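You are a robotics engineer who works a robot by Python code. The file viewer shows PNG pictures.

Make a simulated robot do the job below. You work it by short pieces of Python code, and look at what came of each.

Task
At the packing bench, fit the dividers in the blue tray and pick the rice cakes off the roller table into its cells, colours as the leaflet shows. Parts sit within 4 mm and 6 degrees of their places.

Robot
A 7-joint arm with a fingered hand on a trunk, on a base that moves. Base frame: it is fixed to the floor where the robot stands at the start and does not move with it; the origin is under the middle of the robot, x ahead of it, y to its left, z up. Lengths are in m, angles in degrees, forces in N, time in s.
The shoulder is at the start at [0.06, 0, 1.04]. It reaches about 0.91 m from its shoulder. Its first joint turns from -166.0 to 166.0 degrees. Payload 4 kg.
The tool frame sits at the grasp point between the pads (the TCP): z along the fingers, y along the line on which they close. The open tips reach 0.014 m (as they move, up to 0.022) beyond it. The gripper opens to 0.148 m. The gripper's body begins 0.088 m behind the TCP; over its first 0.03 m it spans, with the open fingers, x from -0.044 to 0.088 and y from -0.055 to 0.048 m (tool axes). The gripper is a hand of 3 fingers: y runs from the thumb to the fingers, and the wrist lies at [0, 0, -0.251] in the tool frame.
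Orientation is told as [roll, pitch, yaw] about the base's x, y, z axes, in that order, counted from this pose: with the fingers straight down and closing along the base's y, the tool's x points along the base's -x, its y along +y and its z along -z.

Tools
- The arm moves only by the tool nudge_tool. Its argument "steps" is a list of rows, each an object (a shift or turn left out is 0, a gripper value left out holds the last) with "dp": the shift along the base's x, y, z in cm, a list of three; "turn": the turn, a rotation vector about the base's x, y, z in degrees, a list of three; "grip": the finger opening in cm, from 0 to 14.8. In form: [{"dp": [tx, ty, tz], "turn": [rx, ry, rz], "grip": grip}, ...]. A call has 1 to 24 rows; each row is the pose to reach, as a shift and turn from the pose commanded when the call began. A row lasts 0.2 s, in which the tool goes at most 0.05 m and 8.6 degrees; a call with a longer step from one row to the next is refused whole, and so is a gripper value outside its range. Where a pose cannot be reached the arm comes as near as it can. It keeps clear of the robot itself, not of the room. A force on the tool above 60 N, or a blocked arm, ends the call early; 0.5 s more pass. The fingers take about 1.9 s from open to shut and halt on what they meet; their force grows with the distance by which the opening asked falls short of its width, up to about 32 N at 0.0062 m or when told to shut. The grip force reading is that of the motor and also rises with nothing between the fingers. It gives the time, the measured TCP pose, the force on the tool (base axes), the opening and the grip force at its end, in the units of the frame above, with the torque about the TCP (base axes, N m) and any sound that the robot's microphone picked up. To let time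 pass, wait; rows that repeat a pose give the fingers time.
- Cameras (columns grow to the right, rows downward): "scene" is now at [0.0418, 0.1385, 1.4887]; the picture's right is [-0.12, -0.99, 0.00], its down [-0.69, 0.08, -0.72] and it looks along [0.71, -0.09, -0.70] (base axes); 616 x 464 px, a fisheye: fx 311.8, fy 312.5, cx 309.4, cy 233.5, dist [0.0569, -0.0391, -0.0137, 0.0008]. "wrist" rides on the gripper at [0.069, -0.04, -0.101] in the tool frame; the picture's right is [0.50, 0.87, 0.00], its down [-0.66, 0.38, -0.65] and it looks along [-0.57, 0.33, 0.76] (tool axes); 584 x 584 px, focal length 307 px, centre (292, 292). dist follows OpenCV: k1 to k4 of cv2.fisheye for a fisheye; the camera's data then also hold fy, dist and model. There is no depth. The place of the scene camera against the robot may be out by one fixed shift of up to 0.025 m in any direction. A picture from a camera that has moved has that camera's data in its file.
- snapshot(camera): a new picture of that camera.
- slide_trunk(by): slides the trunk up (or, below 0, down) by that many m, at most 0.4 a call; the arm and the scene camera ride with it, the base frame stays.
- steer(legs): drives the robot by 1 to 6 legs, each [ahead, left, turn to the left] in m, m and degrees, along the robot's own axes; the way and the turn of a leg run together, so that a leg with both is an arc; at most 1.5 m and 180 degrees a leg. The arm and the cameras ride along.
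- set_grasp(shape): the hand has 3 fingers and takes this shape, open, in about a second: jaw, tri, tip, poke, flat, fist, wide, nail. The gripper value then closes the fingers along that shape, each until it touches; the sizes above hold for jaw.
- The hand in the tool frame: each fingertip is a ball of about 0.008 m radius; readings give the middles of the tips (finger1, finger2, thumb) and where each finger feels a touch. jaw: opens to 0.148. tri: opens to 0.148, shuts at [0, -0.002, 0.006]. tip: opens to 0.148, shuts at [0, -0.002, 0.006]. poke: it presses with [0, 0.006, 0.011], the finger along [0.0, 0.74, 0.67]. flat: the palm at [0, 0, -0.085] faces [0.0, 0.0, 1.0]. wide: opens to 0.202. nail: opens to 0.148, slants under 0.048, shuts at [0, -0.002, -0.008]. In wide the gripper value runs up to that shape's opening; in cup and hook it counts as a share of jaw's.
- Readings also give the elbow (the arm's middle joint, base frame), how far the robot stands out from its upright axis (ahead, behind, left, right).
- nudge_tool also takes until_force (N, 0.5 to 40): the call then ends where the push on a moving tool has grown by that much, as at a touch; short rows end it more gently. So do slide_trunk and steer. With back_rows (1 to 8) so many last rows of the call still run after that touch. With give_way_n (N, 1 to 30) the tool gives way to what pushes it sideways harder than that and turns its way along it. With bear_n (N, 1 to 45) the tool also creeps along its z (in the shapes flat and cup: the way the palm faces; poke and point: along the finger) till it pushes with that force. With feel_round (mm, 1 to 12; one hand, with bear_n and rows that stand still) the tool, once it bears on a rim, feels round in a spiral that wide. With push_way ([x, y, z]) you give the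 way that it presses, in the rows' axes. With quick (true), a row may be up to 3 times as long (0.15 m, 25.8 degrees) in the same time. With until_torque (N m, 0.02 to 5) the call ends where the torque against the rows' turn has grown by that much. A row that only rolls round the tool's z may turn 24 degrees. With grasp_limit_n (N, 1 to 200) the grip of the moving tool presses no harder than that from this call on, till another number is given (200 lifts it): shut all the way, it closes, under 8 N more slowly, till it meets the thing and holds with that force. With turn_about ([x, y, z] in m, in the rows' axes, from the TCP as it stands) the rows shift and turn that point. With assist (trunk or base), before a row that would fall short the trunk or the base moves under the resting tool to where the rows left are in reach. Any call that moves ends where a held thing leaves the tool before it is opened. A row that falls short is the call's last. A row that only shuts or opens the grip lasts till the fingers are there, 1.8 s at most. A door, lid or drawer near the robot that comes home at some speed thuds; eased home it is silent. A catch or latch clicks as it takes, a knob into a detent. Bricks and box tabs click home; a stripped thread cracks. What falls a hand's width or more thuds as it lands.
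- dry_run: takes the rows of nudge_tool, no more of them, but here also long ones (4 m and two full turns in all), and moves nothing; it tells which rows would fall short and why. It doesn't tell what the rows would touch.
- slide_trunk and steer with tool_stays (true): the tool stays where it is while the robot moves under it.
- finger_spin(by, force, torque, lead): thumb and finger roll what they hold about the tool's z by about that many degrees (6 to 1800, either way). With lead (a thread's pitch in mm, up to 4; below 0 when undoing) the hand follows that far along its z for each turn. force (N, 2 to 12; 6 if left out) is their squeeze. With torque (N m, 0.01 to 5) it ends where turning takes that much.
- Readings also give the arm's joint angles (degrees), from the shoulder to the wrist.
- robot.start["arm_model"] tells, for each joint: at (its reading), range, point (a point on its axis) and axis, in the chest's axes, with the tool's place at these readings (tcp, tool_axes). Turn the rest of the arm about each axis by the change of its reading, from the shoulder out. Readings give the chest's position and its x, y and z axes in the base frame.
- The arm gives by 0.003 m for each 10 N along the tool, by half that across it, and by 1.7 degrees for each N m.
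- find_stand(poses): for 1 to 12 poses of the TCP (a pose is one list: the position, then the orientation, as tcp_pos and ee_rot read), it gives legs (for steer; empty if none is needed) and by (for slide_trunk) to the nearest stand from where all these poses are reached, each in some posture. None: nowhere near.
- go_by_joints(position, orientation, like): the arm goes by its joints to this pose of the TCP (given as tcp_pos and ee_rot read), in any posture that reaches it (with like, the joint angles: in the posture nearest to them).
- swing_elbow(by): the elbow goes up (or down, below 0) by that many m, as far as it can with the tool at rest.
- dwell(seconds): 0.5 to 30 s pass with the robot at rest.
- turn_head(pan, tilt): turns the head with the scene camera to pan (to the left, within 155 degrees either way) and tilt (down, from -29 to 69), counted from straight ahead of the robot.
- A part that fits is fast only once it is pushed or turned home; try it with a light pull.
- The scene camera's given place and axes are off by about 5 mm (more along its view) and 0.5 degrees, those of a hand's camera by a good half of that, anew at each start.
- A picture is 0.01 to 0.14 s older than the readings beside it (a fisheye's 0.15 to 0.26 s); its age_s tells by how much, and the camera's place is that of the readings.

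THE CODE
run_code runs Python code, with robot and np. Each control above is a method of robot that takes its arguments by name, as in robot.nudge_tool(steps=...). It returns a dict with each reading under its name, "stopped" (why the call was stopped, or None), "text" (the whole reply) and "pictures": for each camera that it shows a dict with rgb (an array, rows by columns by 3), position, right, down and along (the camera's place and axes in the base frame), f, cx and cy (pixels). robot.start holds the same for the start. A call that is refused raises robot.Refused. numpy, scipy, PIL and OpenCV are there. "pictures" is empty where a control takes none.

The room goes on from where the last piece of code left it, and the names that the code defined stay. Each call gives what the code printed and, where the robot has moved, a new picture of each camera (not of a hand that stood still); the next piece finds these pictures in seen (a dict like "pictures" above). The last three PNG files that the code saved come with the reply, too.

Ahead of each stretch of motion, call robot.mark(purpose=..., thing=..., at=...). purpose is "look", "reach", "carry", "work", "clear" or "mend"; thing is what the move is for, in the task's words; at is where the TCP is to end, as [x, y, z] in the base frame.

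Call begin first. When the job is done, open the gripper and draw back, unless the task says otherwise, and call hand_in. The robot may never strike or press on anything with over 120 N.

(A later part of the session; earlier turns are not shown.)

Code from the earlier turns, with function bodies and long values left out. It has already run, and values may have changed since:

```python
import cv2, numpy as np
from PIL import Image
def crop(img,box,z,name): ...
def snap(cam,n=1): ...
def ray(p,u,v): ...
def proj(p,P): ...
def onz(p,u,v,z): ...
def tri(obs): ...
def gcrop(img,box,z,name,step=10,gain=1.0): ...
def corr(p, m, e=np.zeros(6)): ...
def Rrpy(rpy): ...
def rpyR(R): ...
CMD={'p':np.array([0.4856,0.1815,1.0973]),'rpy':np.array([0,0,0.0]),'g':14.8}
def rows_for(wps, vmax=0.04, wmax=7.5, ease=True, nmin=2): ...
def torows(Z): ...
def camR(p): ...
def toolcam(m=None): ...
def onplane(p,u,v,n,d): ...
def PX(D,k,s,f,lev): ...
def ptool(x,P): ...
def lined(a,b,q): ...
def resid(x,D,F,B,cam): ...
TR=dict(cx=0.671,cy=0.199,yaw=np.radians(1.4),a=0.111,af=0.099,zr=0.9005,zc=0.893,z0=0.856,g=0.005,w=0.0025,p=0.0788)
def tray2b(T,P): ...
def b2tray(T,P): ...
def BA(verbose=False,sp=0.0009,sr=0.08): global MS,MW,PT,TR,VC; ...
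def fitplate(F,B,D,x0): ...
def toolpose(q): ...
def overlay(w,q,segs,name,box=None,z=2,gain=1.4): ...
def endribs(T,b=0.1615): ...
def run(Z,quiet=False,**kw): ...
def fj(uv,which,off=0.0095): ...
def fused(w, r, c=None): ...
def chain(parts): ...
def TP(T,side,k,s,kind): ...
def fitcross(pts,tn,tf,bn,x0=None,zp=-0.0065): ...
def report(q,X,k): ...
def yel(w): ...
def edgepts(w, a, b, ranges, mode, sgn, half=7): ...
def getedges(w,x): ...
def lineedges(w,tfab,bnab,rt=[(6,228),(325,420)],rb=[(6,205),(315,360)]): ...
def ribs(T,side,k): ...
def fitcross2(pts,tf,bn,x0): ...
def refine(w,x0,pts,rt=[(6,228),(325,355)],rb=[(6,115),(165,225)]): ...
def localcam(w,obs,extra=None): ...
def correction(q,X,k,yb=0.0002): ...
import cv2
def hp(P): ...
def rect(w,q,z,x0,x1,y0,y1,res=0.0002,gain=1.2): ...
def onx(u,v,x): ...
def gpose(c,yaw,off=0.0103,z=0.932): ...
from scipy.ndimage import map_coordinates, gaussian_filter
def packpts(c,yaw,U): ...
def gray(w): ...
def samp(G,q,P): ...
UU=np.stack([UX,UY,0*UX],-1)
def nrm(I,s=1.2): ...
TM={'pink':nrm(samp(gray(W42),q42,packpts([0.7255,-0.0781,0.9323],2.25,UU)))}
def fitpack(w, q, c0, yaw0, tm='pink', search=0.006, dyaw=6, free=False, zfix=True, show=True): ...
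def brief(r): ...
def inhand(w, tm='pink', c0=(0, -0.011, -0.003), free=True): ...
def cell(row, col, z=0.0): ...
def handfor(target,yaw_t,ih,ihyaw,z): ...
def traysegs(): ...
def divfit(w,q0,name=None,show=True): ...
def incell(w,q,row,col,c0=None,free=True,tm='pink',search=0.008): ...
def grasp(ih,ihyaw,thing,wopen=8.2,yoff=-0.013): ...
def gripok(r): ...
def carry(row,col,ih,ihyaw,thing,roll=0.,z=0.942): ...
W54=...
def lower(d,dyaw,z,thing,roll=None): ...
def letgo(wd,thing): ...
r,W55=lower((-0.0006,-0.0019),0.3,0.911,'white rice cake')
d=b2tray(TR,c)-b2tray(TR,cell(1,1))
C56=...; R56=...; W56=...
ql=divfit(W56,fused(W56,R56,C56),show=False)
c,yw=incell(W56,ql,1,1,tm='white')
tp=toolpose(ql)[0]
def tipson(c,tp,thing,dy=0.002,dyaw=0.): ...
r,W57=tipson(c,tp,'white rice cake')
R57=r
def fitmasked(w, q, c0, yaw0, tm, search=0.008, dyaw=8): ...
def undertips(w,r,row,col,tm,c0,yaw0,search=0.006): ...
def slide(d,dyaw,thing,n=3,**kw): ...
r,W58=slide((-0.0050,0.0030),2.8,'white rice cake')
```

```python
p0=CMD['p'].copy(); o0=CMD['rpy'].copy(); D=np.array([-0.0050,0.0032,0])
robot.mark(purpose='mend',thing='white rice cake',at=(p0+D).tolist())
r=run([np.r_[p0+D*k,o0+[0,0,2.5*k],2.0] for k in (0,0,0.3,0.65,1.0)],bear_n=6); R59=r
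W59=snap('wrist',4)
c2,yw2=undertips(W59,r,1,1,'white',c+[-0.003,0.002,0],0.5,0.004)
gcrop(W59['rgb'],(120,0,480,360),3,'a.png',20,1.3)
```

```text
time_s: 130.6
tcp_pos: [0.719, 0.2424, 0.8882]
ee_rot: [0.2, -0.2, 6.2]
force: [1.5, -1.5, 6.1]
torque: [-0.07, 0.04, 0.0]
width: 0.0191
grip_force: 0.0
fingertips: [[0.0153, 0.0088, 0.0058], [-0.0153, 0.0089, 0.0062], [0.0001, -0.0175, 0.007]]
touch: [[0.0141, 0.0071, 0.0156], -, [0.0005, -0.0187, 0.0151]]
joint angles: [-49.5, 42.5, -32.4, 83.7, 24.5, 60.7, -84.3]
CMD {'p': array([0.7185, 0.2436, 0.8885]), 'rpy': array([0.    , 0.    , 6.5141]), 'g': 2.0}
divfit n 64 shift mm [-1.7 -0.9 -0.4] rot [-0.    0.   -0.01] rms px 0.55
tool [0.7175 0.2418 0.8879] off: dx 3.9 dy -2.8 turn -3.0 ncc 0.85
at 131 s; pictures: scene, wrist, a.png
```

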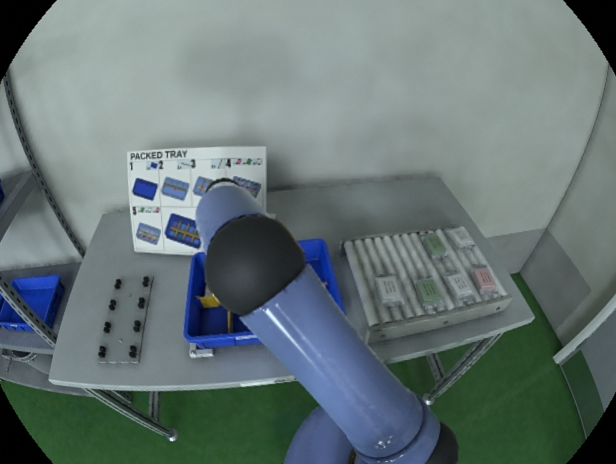

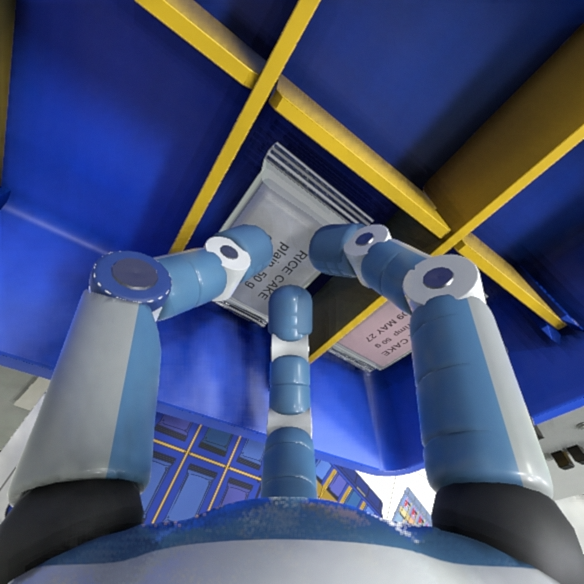

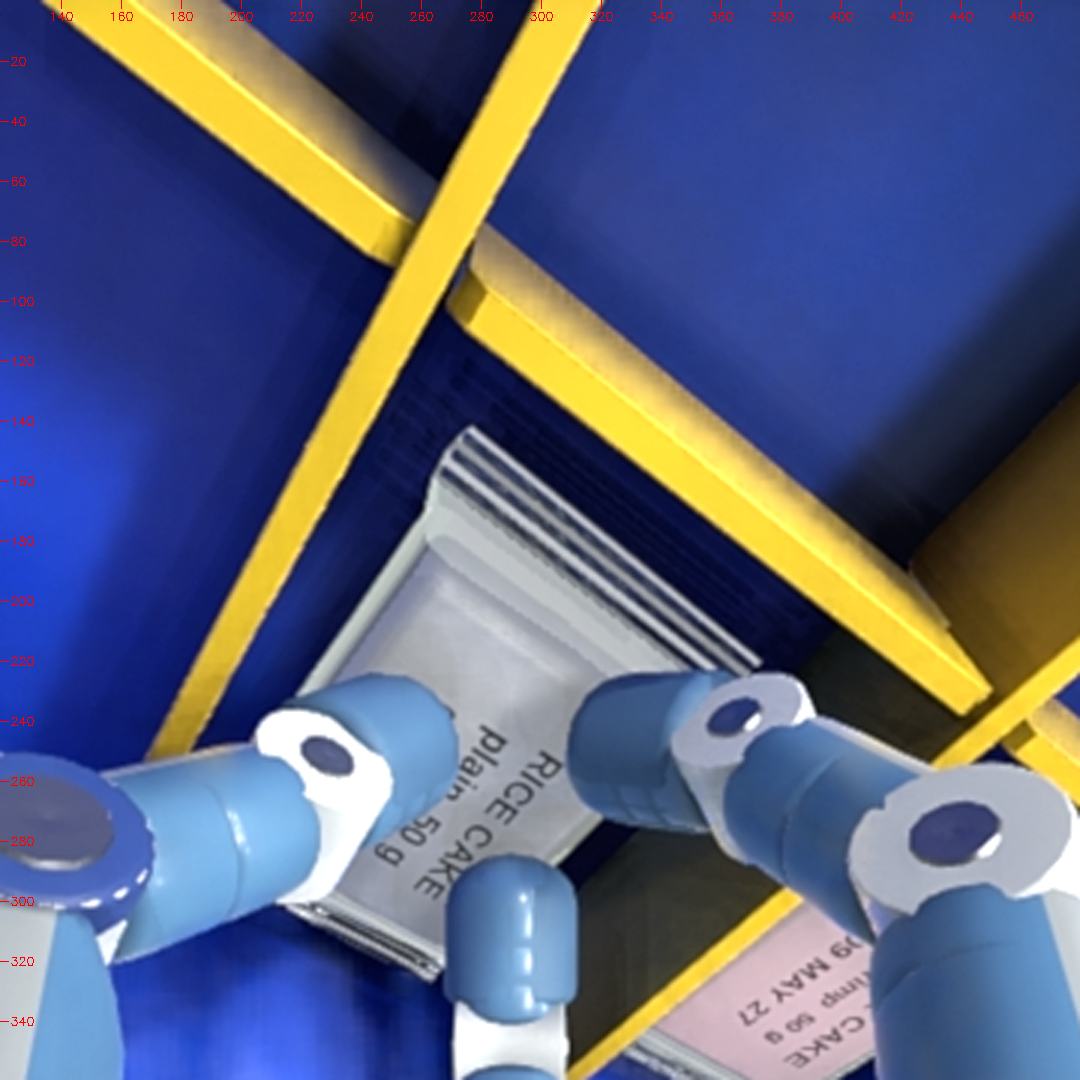

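```python
def cellpt(row,col,dx,dy,z): return tray2b(TR,[row*0.056+dx,(1.5-col)*TR['p']+dy,z])
OFF=np.array([0.0011,0.0012,0.0008])
h=cellpt(1,1,0.023,-0.0577,0.8856)+OFF; p0=CMD['p'].copy()
robot.mark(purpose='mend',thing='white rice cake',at=h.tolist())
Z=chain([([np.r_[p0+[0,0,0.008],0,0,8,2.0],np.r_[p0+[0.001,-0.003,0.023],0,0,13,2.0]],None),
         ([np.r_[p0[:2]+(h-p0)[:2]*0.35,0.915,0,0,20,5.6],np.r_[p0[:2]+(h-p0)[:2]*0.75,0.915,0,0,27,5.6],np.r_[h[:2],0.913,0,0,31.8,5.6],np.r_[h[:2],0.904,0,0,31.8,5.6],np.r_[h[:2],0.894,0,0,31.8,5.6]],None)])
r=run(Z); R60=r
W60=snap('wrist',4); q=divfit(W60,fused(W60,r),'a.png'); pt,Rt=toolpose(q)
ft=pt+np.array(r['fingertips'])@Rt.T; print(pt,((b2tray(TR,ft)-b2tray(TR,cell(1,1)))*1e3).round(1))
c2,yw2=undertips(W60,r,1,1,'white',c,-1.2,0.003)
```

```text
time_s: 132.4
tcp_pos: [0.7489, 0.1805, 0.8914]
ee_rot: [0.2, 0.1, 31.7]
force: [1.2, -0.1, 0.1]
torque: [0.0, -0.02, 0.0]
width: 0.0551
grip_force: 0.1
fingertips: [[0.0306, 0.0175, 0.006], [-0.0317, 0.0182, 0.0062], [-0.0001, -0.0353, 0.0072]]
joint angles: [-37.8, 41.0, -25.6, 83.2, 19.2, 60.1, -113.7]
CMD {'p': array([0.7485, 0.1817, 0.894 ]), 'rpy': array([ 0. ,  0. , 31.8]), 'g': 5.6}
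divfit n 28 shift mm [-0.7 -1.1 -0.9] rot [-0.02  0.    0.03] rms px 0.48
[0.7479 0.1798 0.891 ] [[-11.8 -58.5 885. ]
 [ 41.8 -26.8 884.9]
 [ 41.2 -88.9 883.8]]
divfit n 28 shift mm [-0.7 -1.1 -0.9] rot [-0.02  0.    0.03] rms px 0.48
tool [0.7479 0.1798 0.891 ] off: dx 5.2 dy -3.3 turn -3.0 ncc 0.96
at 132 s; pictures: scene, wrist, a.png
```

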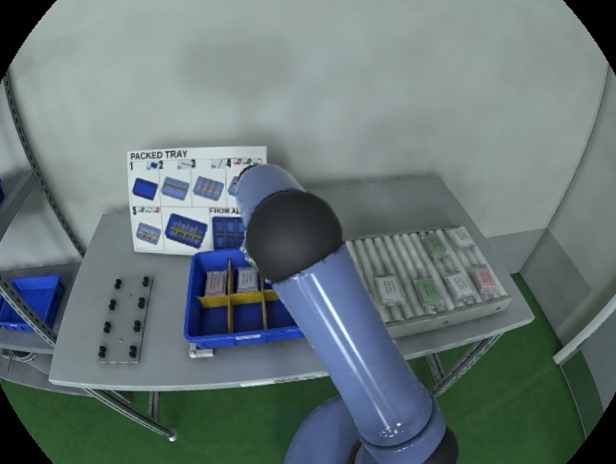

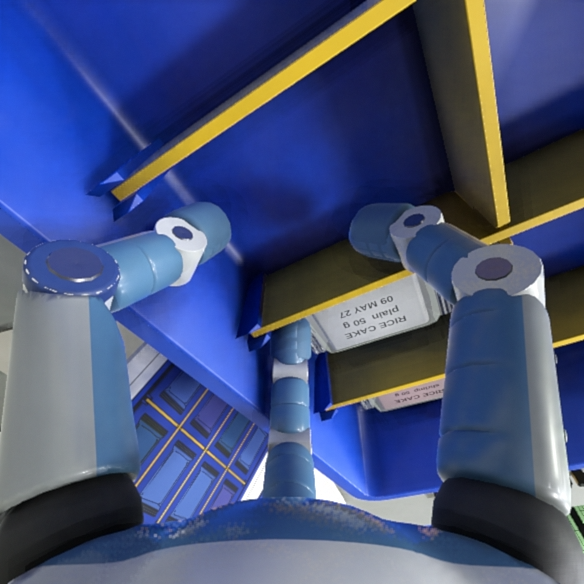

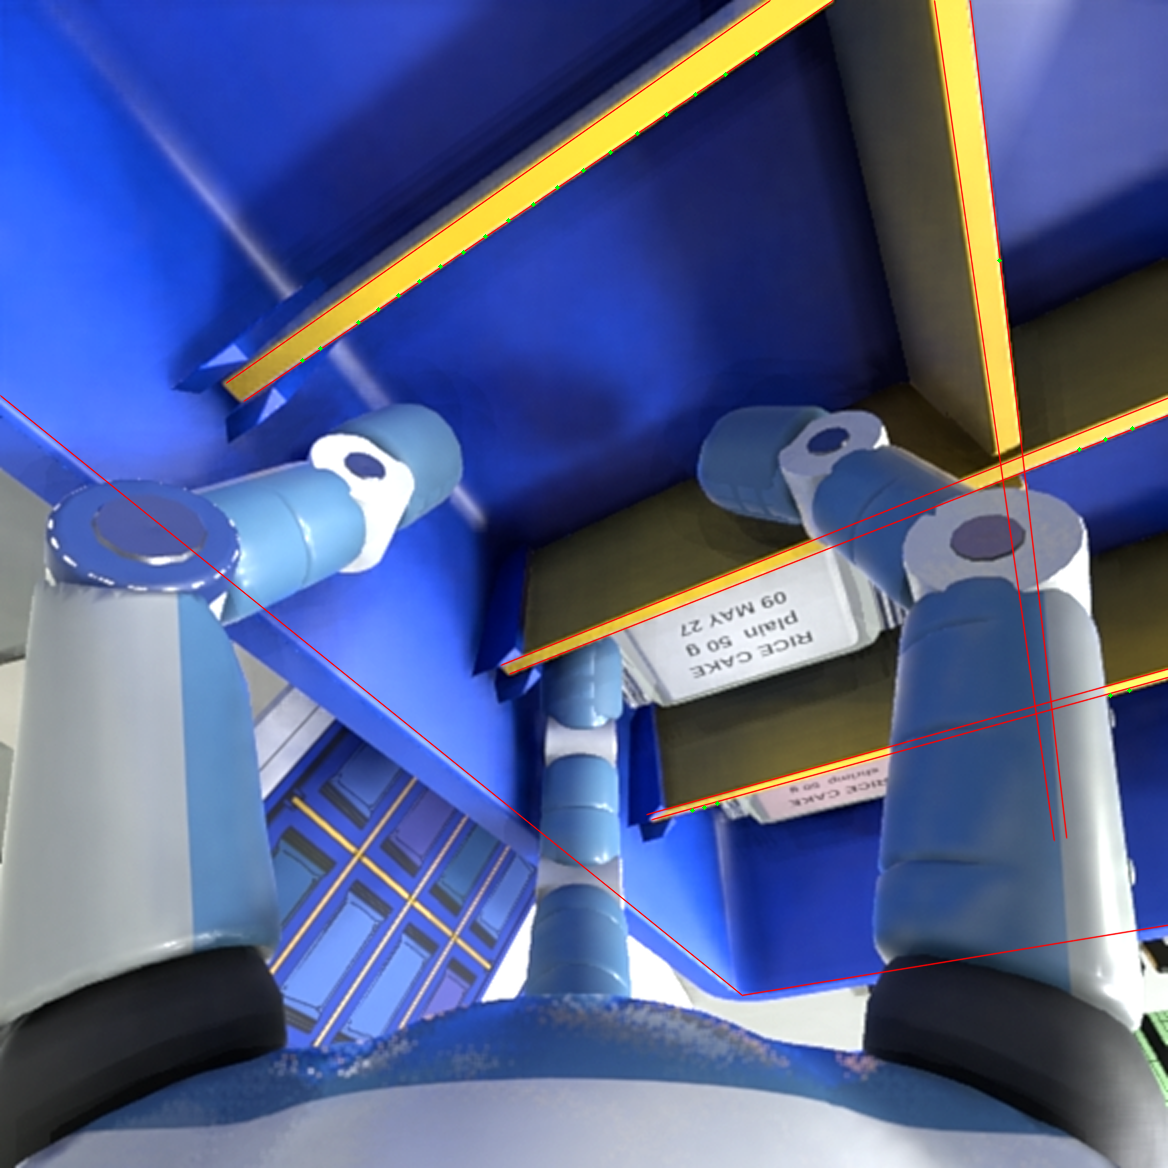

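```python
CMD['p'][2]-=0.0018
p0=CMD['p'].copy(); o0=CMD['rpy'].copy()
robot.mark(purpose='mend',thing='white rice cake',at=(p0+[-0.0038,0.0034,-0.0052]).tolist())
r=run([np.r_[p0+d,o0,5.6] for d in ([0,0,-0.003],[0,0,-0.0052],[-0.0018,0.0017,-0.0052],[-0.0038,0.0034,-0.0052])],until_force=6); R61=r
W61=snap('wrist',4); q=divfit(W61,fused(W61,r)); pt,Rt=toolpose(q)
ft=pt+np.array(r['fingertips'])@Rt.T; print(pt,((b2tray(TR,ft)-b2tray(TR,cell(1,1)))*1e3).round(1))
c2,yw2=undertips(W61,r,1,1,'white',c+[-0.002,0.002,0],0,0.004)
```

```text
time_s: 133.6
tcp_pos: [0.7434, 0.1845, 0.8876]
ee_rot: [0.0, -0.2, 31.8]
force: [1.2, -0.9, 1.2]
torque: [0.02, -0.01, -0.03]
width: 0.0554
grip_force: 0.2
fingertips: [[0.0306, 0.0175, 0.006], [-0.0317, 0.0182, 0.0062], [-0.0001, -0.0353, 0.0072]]
touch: [-, [-0.0293, 0.0218, 0.0152], -]
joint angles: [-39.5, 41.2, -27.3, 84.3, 20.7, 59.3, -114.3]
CMD {'p': array([0.7447, 0.1851, 0.887 ]), 'rpy': array([ 0. ,  0. , 31.8]), 'g': 5.6}
divfit n 29 shift mm [ 0.  -1.3 -0.6] rot [-0.02 -0.    0.05] rms px 0.41
[0.7441 0.1834 0.8863] [[-15.5 -54.8 880.3]
 [ 38.2 -23.1 880.2]
 [ 37.5 -85.2 879. ]]
divfit n 29 shift mm [ 0.  -1.3 -0.6] rot [-0.02 -0.    0.05] rms px 0.41
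tool [0.7441 0.1834 0.8863] off: dx 1.2 dy -0.7 turn -3.0 ncc 0.97
at 134 s; pictures: scene, wrist
```

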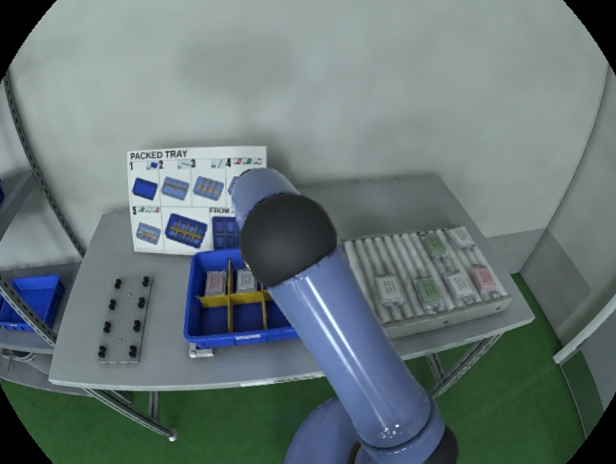

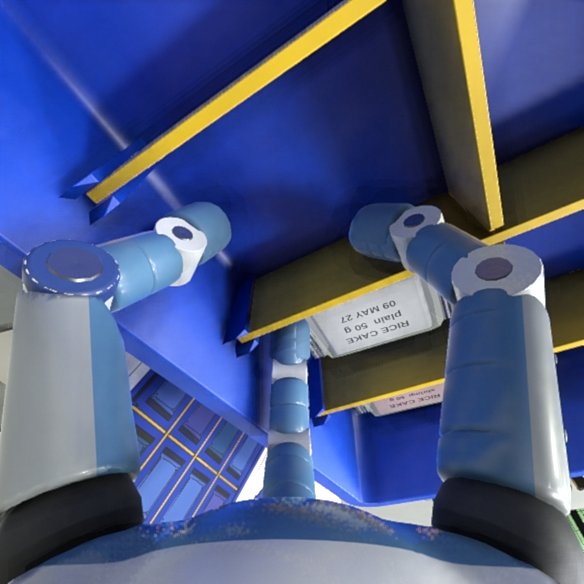

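```python
def gotocake(c,yaw,thing,prev,wopen=8.2,z=0.949,first=((0,0,0.010),(0,-0.002,0.032))):
    g=gpose(c,yaw,off=0.012,z=z); p0=CMD['p'].copy(); o0=CMD['rpy'].copy(); o1=np.array([0.1,0,yaw])
    robot.mark(purpose='reach',thing=thing,at=[float(g[0]),float(g[1]),0.927])
    u=g-p0; u[2]=0; u/=np.linalg.norm(u)
    Z1=[np.r_[p0+d,o0,CMD['g']] for d in first]
    Z=chain([(Z1,None),([(np.r_[(p0+u*0.03)[:2],0.965],o0+(o1-o0)*0.15,CMD['g']),(np.r_[(g-u*0.05)[:2],0.970],o0+(o1-o0)*0.88,wopen),(g,o1,wopen)],dict(vmax=0.043))])
    r=run(Z); return r,snap('wrist',4)
r,W62=gotocake((0.616,-0.090),-4,'white rice cake',None,first=((0.0005,-0.0005,0.010),(0,-0.001,0.032),(-0.004,-0.006,0.056))); R62=r; q62=fused(W62,r)
ih,iy,n=inhand(W62,'white',c0=(0,-0.012,0.016))
fitpack(W62,q62,[0.616,-0.09,0.9323],-4,'white',free=True)
Image.fromarray(rect(W62,q62,0.922,0.53,0.70,-0.22,-0.03,0.0002)).save('a.png')
```

```text
time_s: 136.5
tcp_pos: [0.6153, -0.0782, 0.9484]
ee_rot: [0.0, -0.3, -4.2]
force: [-0.3, -0.4, -0.4]
torque: [-0.03, 0.0, 0.02]
width: 0.0818
grip_force: 0.0
fingertips: [[0.0414, 0.0243, 0.0058], [-0.042, 0.024, 0.0051], [0.0007, -0.0485, 0.0055]]
joint angles: [-32.0, 13.0, -47.3, 118.2, 12.0, 53.2, -107.5]
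CMD {'p': array([ 0.6168, -0.078 ,  0.949 ]), 'rpy': array([ 0.1,  0. , -4. ]), 'g': 8.2}
pack [ 0.0002 -0.0131 -0.0168] yaw 1.73 slopes [-0.3 -0.1] ncc 0.996
pack [ 0.6155 -0.0912  0.9316] yaw -2.54 slopes [-0. -0.] ncc 0.996
at 136 s; pictures: scene, wrist, a.png
```

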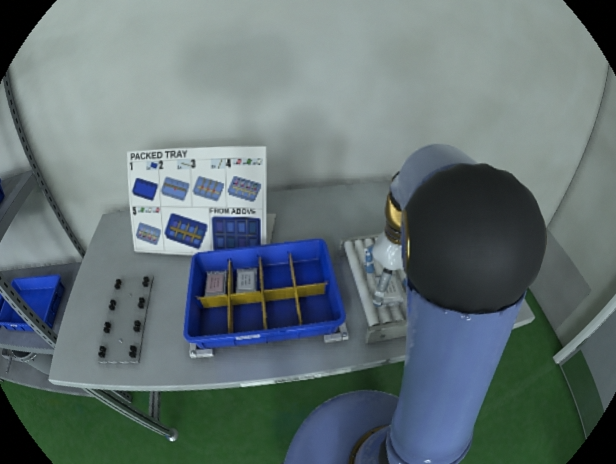

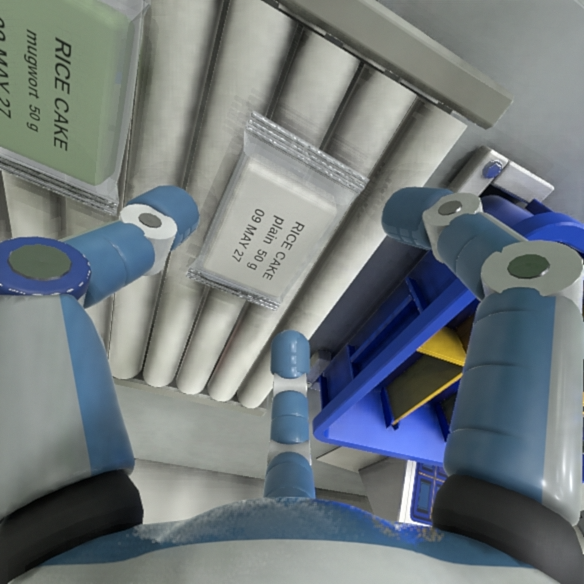

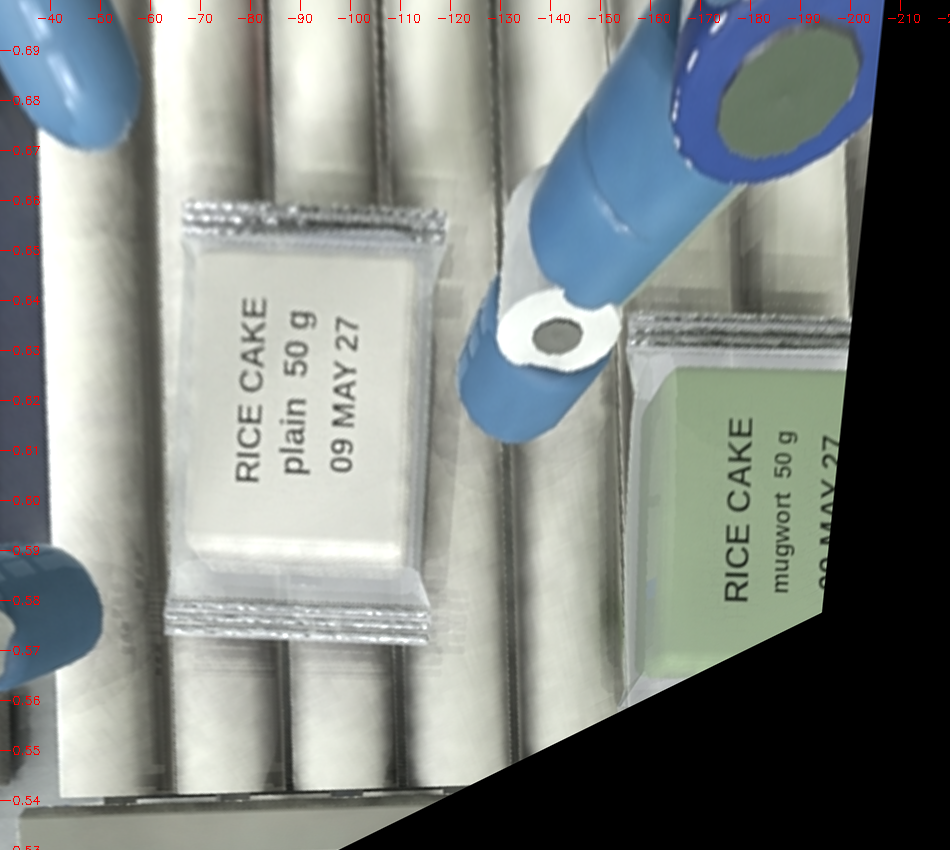

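```python
def grasp(ih,ihyaw,thing,wopen=8.2,yoff=-0.0125,top=0.0072,roll=-1.0,wd=6.5):
    a=np.radians(CMD['rpy'][2]); d=np.array([ih[0]+0.0009,ih[1]-yoff])
    p0=CMD['p'].copy(); g=p0+[np.cos(a)*d[0]-np.sin(a)*d[1],np.sin(a)*d[0]+np.cos(a)*d[1],ih[2]-top+np.radians(roll)*0.0125]
    o=CMD['rpy']+[roll,0,ihyaw]; robot.mark(purpose='reach',thing=thing,at=g.tolist())
    hgt=p0[2]-g[2]
    Z=[np.r_[g+[0,0,hgt*0.72],o,wopen],np.r_[g+[0,0,hgt*0.25],o,wopen],np.r_[g,o,wopen],np.r_[g,o,wd],np.r_[g,o,wd],np.r_[g,o,wd]]
    r=run(Z,grasp_limit_n=8)
    w=snap('wrist',2); return r,w
r,W63=grasp(ih,iy,'white rice cake')
ih,iy,n=inhand(W63,'white',c0=(0,-0.013,-0.007))
```

```text
time_s: 138.8
tcp_pos: [0.6152, -0.079, 0.9249]
ee_rot: [-0.8, -0.2, -2.5]
force: [-0.3, 0.8, 2.4]
mean force: [0.01, -0.12, 2.18]
torque: [0.01, 0.05, 0.01]
width: 0.0677
grip_force: 7.9
fingertips: [[0.033, 0.0225, 0.0049], [-0.0323, 0.0207, 0.0056], [-0.0002, -0.0445, 0.0058]]
touch: [[0.033, 0.0159, 0.0073], [-0.0319, 0.0164, 0.0051], [-0.0002, -0.0384, 0.0054]]
joint angles: [-30.2, 16.0, -45.3, 119.8, 14.0, 49.4, -110.8]
CMD {'p': array([ 0.6179, -0.0787,  0.9248]), 'rpy': array([-0.9   ,  0.    , -2.2714]), 'g': 6.5}
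pack [-0.0019 -0.0122  0.0068] yaw -0.21 slopes [-0.1  0.8] ncc 0.995
at 139 s; pictures: scene, wrist
```

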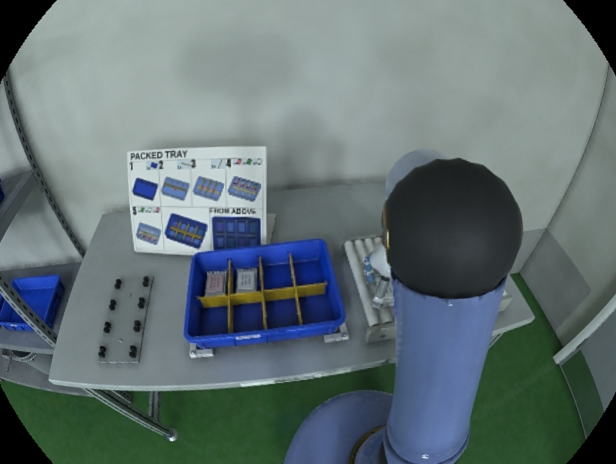

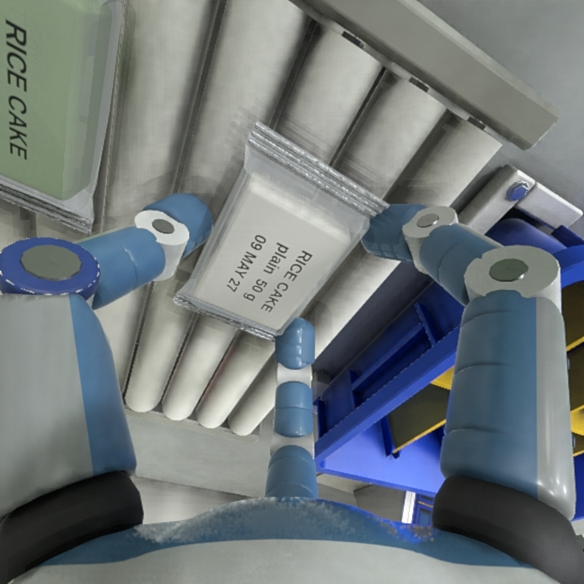

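```python
TOFF=np.array([-0.001,0.001,0])
r,W64=carry(1,2,(-0.0017,-0.0135),-1.0,'white rice cake',roll=-0.5); R64=r
ih,iy,n=inhand(W64,'white',c0=(0,-0.014,-0.006))
ql=divfit(W64,fused(W64,r),'a.png'); print(toolpose(ql)[0]); incell(W64,ql,1,2,cell(1,2,0.948),tm='white')
```

```text
time_s: 141.5
tcp_pos: [0.7236, 0.1732, 0.9407]
ee_rot: [-0.9, -0.3, 2.7]
force: [0.6, -1.1, -0.9]
torque: [0.04, 0.0, -0.01]
width: 0.0683
grip_force: 7.8
fingertips: [[0.0328, 0.0204, 0.0048], [-0.0329, 0.0198, 0.0045], [0.0, -0.0447, 0.0055]]
touch: [[0.0325, 0.0153, 0.0051], [-0.0323, 0.0141, 0.0047], [0.0003, -0.0402, 0.0059]]
joint angles: [-44.9, 34.9, -33.9, 86.8, 19.8, 64.5, -85.7]
CMD {'p': array([0.7251, 0.1727, 0.942 ]), 'rpy': array([-0.5,  0. ,  2.8]), 'g': 6.5}
pack [-0.0018 -0.0135  0.0067] yaw -0.34 slopes [0.1 0.8] ncc 0.994
divfit n 58 shift mm [-0.7 -1.3 -0.7] rot [-0.02  0.01 -0.01] rms px 0.23
[0.7233 0.1717 0.9407]
pack [0.7221 0.1583 0.9476] yaw 2.5 slopes [0.3 0.1] ncc 0.994
off the cell middle: dx -3.0 dy 0.2 mm, turn 0.7 deg, top z 0.9476
at 142 s; pictures: scene, wrist, a.png
```

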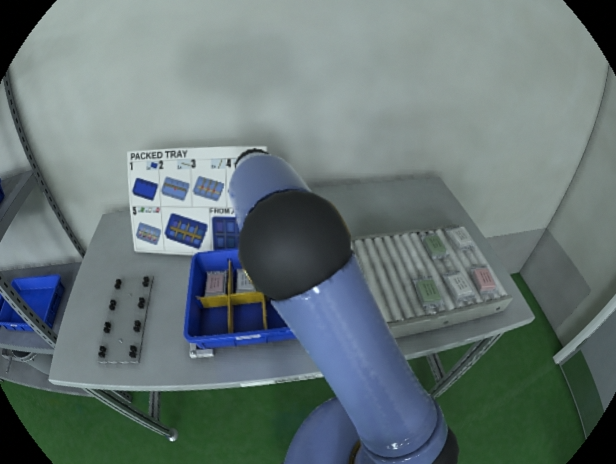

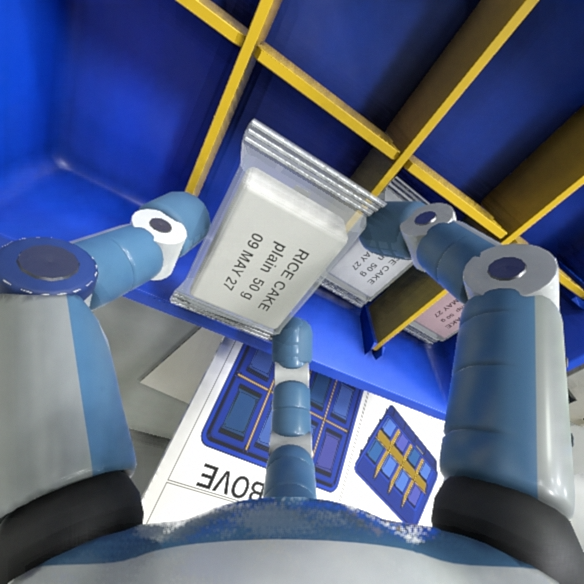

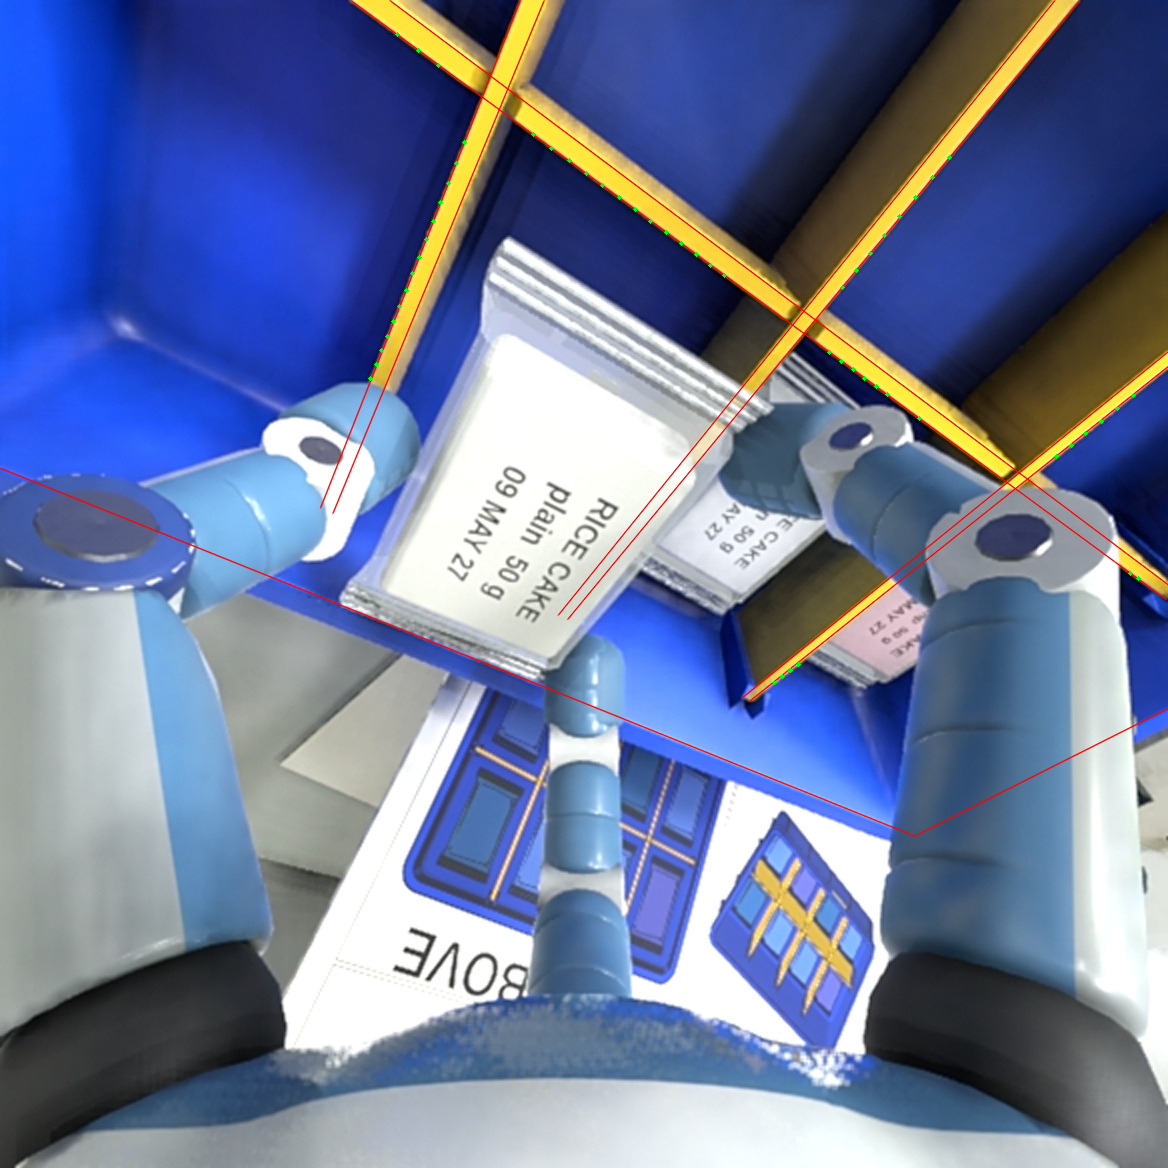

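```python
gcrop(W54['rgb'],(100,295,290,480),5,'a.png',10,1.3)
# leaflet plane: bottom at x~0.80, leaning back; rectify with four clicked corners first
src=np.array([(174.2,358),(244.3,389.7),(224,449.5),(139,421)],np.float32)
dst=np.array([(500+79.3*3,400),(500-79.3*3,400),(500-79.3*3,400-111*3),(500+79.3*3,400-111*3)],np.float32)
H=cv2.getPerspectiveTransform(src,dst)
o=cv2.warpPerspective(np.clip(W54['f32']*1.3,0,255).astype(np.uint8),H,(1050,800),flags=cv2.INTER_CUBIC)
Image.fromarray(o).save('b.png')
```

```text
at 142 s; pictures: a.png, b.png
```

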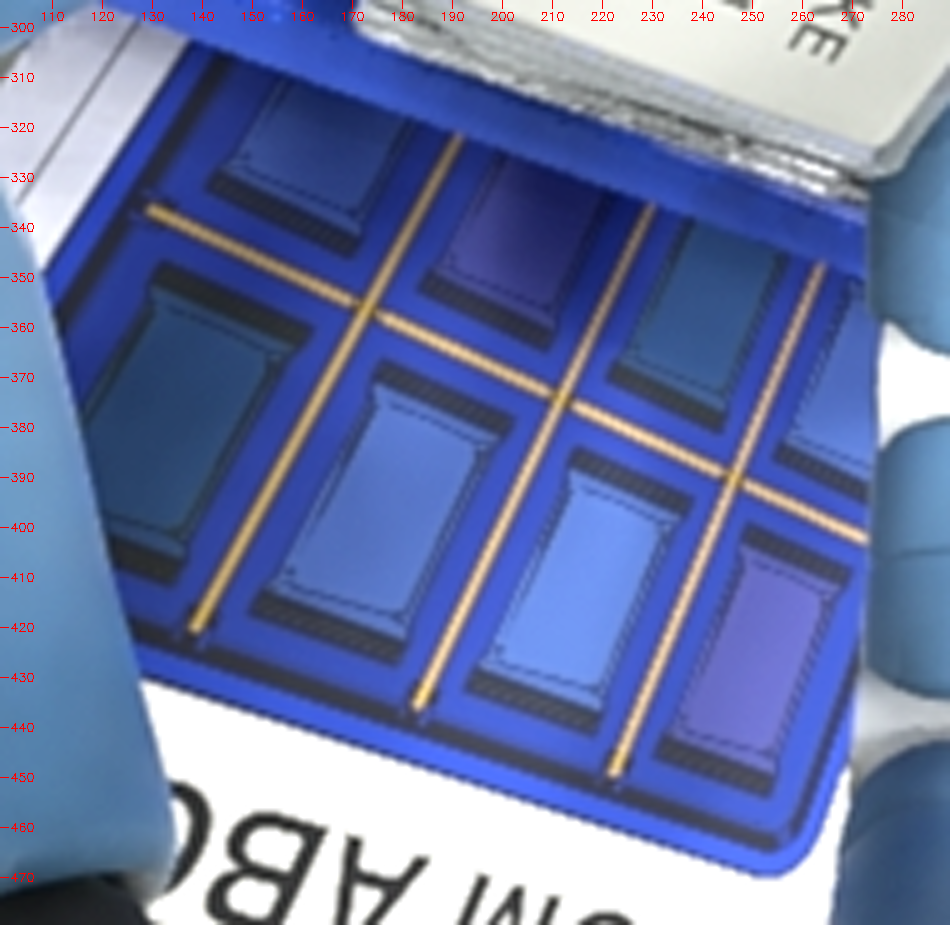

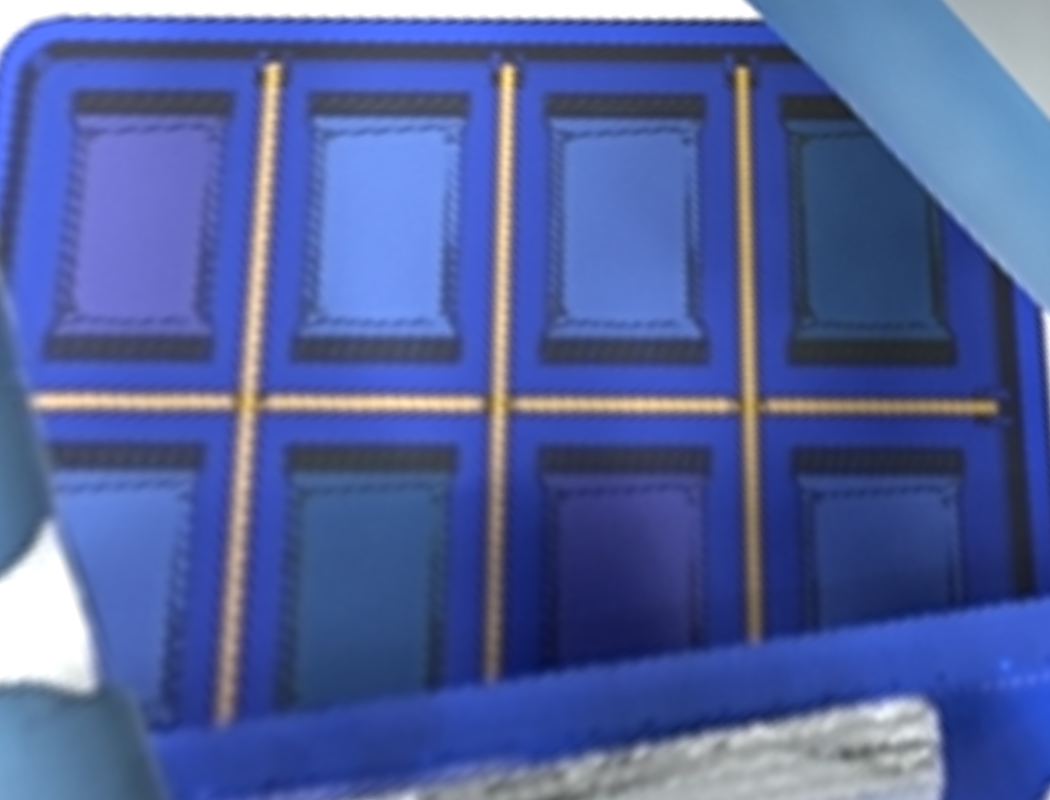

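```python
def lower(d,dyaw,z,thing,roll=None):
    p0=CMD['p'].copy(); h=np.array([p0[0]+d[0],p0[1]+d[1],z]); o0=CMD['rpy'].copy(); o=o0+[0,0,dyaw]; H=p0[2]-z; g=CMD['g']
    if roll is not None: o[0]=roll
    robot.mark(purpose='carry',thing=thing,at=h.tolist())
    Z=[np.r_[(p0+h)[:2]/2,z+0.75*H,(o0+o)/2,g],np.r_[h+[0,0,0.35*H],o,g],np.r_[h+[0,0,0.09*H],o,g],np.r_[h,o,g]]
    r=run(Z); return r,snap('wrist',3)
r,W65=lower((0.002,-0.0008),0.8,0.9105,'white rice cake')
ql=divfit(W65,fused(W65,r)); print(toolpose(ql)[0]); c,yw=incell(W65,ql,1,2,cell(1,2,0.916),tm='white')
r,W66=letgo(6.9,'white rice cake')
ih,iy,n=inhand(W66,'white',c0=(0,-0.013,-0.006))
ql=divfit(W66,fused(W66,r)); print(toolpose(ql)[0]); c,yw=incell(W66,ql,1,2,cell(1,2,0.916 if n>0.9 else 0.8756),tm='white')
```

```text
time_s: 142.6
tcp_pos: [0.7269, 0.1713, 0.9086]
ee_rot: [-0.8, -0.1, 3.3]
force: [-0.5, -0.4, -0.3]
torque: [0.02, -0.02, 0.0]
width: 0.0683
grip_force: 8.1
fingertips: [[0.0338, 0.02, 0.0051], [-0.0329, 0.0198, 0.0045], [0.0, -0.0447, 0.0055]]
touch: [[0.0344, 0.0134, 0.005], [-0.0328, 0.0146, 0.0052], [-0.0002, -0.04, 0.0058]]
joint angles: [-43.6, 37.2, -32.2, 88.7, 21.0, 60.3, -87.2]
CMD {'p': array([0.7271, 0.1719, 0.9105]), 'rpy': array([-0.5,  0. ,  3.6]), 'g': 6.5}
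divfit n 42 shift mm [-1.5 -1.1 -0.4] rot [-0.01  0.01  0.  ] rms px 0.17
[0.7257 0.1705 0.9086]
pack [0.7246 0.157  0.9155] yaw 3.06 slopes [0.2 0.1] ncc 0.995
off the cell middle: dx -0.5 dy -1.1 mm, turn 1.3 deg, top z 0.9155
time_s: 143.3
tcp_pos: [0.7268, 0.1714, 0.909]
ee_rot: [-0.8, -0.2, 3.3]
force: [1.3, 0.0, -0.5]
mean force: [0.27, -0.1, -0.69]
torque: [0.0, 0.05, 0.01]
width: 0.0704
grip_force: 0.0
fingertips: [[0.0339, 0.0214, 0.0067], [-0.033, 0.0208, 0.0046], [0.0, -0.047, 0.006]]
touch: [[0.0337, 0.0132, 0.0056], [-0.0327, 0.0142, 0.0065], [-0.0003, -0.0399, 0.0057]]
joint angles: [-43.6, 37.2, -32.2, 88.7, 21.0, 60.3, -87.2]
CMD {'p': array([0.7271, 0.1719, 0.9105]), 'rpy': array([-0.5,  0. ,  3.6]), 'g': 6.9}
pack [-0.0019 -0.014   0.006 ] yaw -0.13 slopes [0.  1.2] ncc 0.995
divfit n 41 shift mm [-1.5 -1.1 -0.4] rot [-0.01  0.01  0.  ] rms px 0.17
[0.7257 0.1706 0.9089]
pack [0.7246 0.1567 0.9151] yaw 3.19 slopes [0.2 0.5] ncc 0.995
off the cell middle: dx -0.6 dy -1.5 mm, turn 1.4 deg, top z 0.9151
at 143 s; pictures: scene, wrist
```

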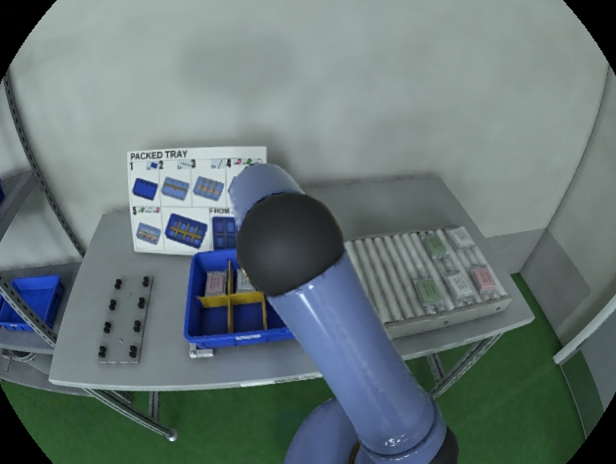

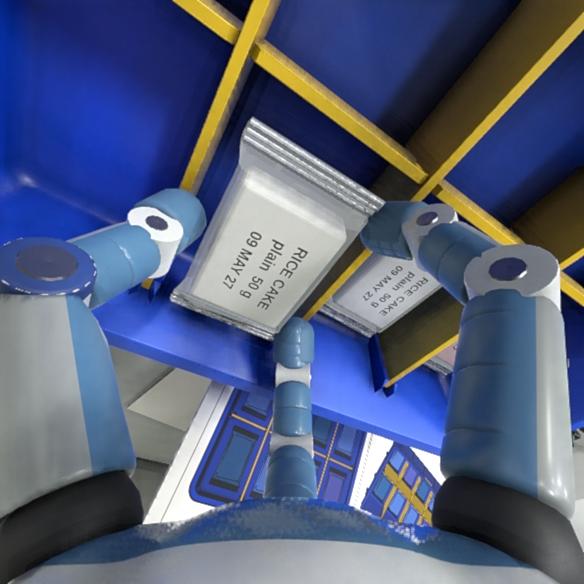

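```python
r,W67=letgo(8.2,'white rice cake'); R67=r
ql=divfit(W67,fused(W67,r)); print(toolpose(ql)[0]); c,yw=incell(W67,ql,1,2,tm='white')
```

```text
time_s: 144.2
tcp_pos: [0.7261, 0.1714, 0.91]
ee_rot: [-0.8, -0.2, 3.3]
force: [-0.1, 0.6, -0.2]
mean force: [-0.12, 0.23, -0.28]
torque: [0.06, -0.02, 0.02]
width: 0.0828
grip_force: 0.0
fingertips: [[0.0425, 0.0248, 0.0055], [-0.0437, 0.0251, 0.0063], [-0.0004, -0.0487, 0.0062]]
joint angles: [-43.6, 37.2, -32.2, 88.7, 20.9, 60.3, -87.2]
CMD {'p': array([0.7271, 0.1719, 0.9105]), 'rpy': array([-0.5,  0. ,  3.6]), 'g': 8.2}
divfit n 44 shift mm [-1.3 -1.1 -0.6] rot [-0.01  0.01  0.02] rms px 0.2
[0.7256 0.1706 0.9092]
pack [0.725  0.1561 0.8754] yaw 2.9 slopes [-0.1 -0. ] ncc 0.991
off the cell middle: dx -0.2 dy -2.1 mm, turn 1.1 deg, top z 0.8754
at 144 s; pictures: scene, wrist
```

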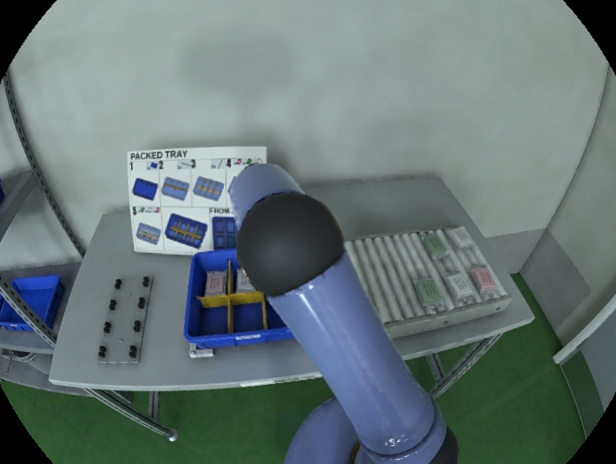

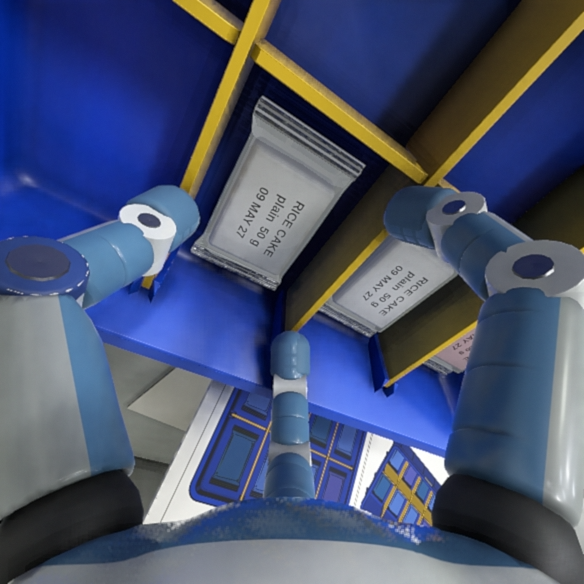

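```python
r,W68=gotocake((0.7312,-0.2572),1.5,'green rice cake',None,first=((0,0,0.010),(-0.001,-0.003,0.032))); R68=r; q68=fused(W68,r)
ih,iy,n=inhand(W68,'green',c0=(0,-0.012,0.016))
fitpack(W68,q68,[0.731,-0.2577,0.9323],1.5,'green',free=True)
fitpack(W68,q68,[0.749,-0.346,0.9323],8,'white',zfix=False)
Image.fromarray(rect(W68,q68,0.922,0.62,0.81,-0.39,-0.19,0.0002)).save('a.png')
```

```text
time_s: 147.3
tcp_pos: [0.7297, -0.2468, 0.9475]
ee_rot: [0.2, -0.1, 1.5]
force: [0.8, 0.1, -0.8]
torque: [-0.01, 0.0, -0.02]
width: 0.0824
grip_force: 0.0
fingertips: [[0.0425, 0.0248, 0.0055], [-0.0437, 0.0251, 0.0063], [-0.0004, -0.0487, 0.0062]]
joint angles: [3.3, 39.6, -36.8, 78.9, 24.4, 69.3, -133.9]
CMD {'p': array([ 0.7309, -0.2452,  0.949 ]), 'rpy': array([0.1, 0. , 1.5]), 'g': 8.2}
pack [-0.0003 -0.0117 -0.0155] yaw 0.14 slopes [-0.2 -0.1] ncc 0.988
pack [ 0.7305 -0.2581  0.9325] yaw 1.66 slopes [-0.   0.1] ncc 0.988
pack [ 0.7478 -0.3474  0.9323] yaw 8.56 slopes [] ncc 0.911
at 147 s; pictures: scene, wrist, a.png
```

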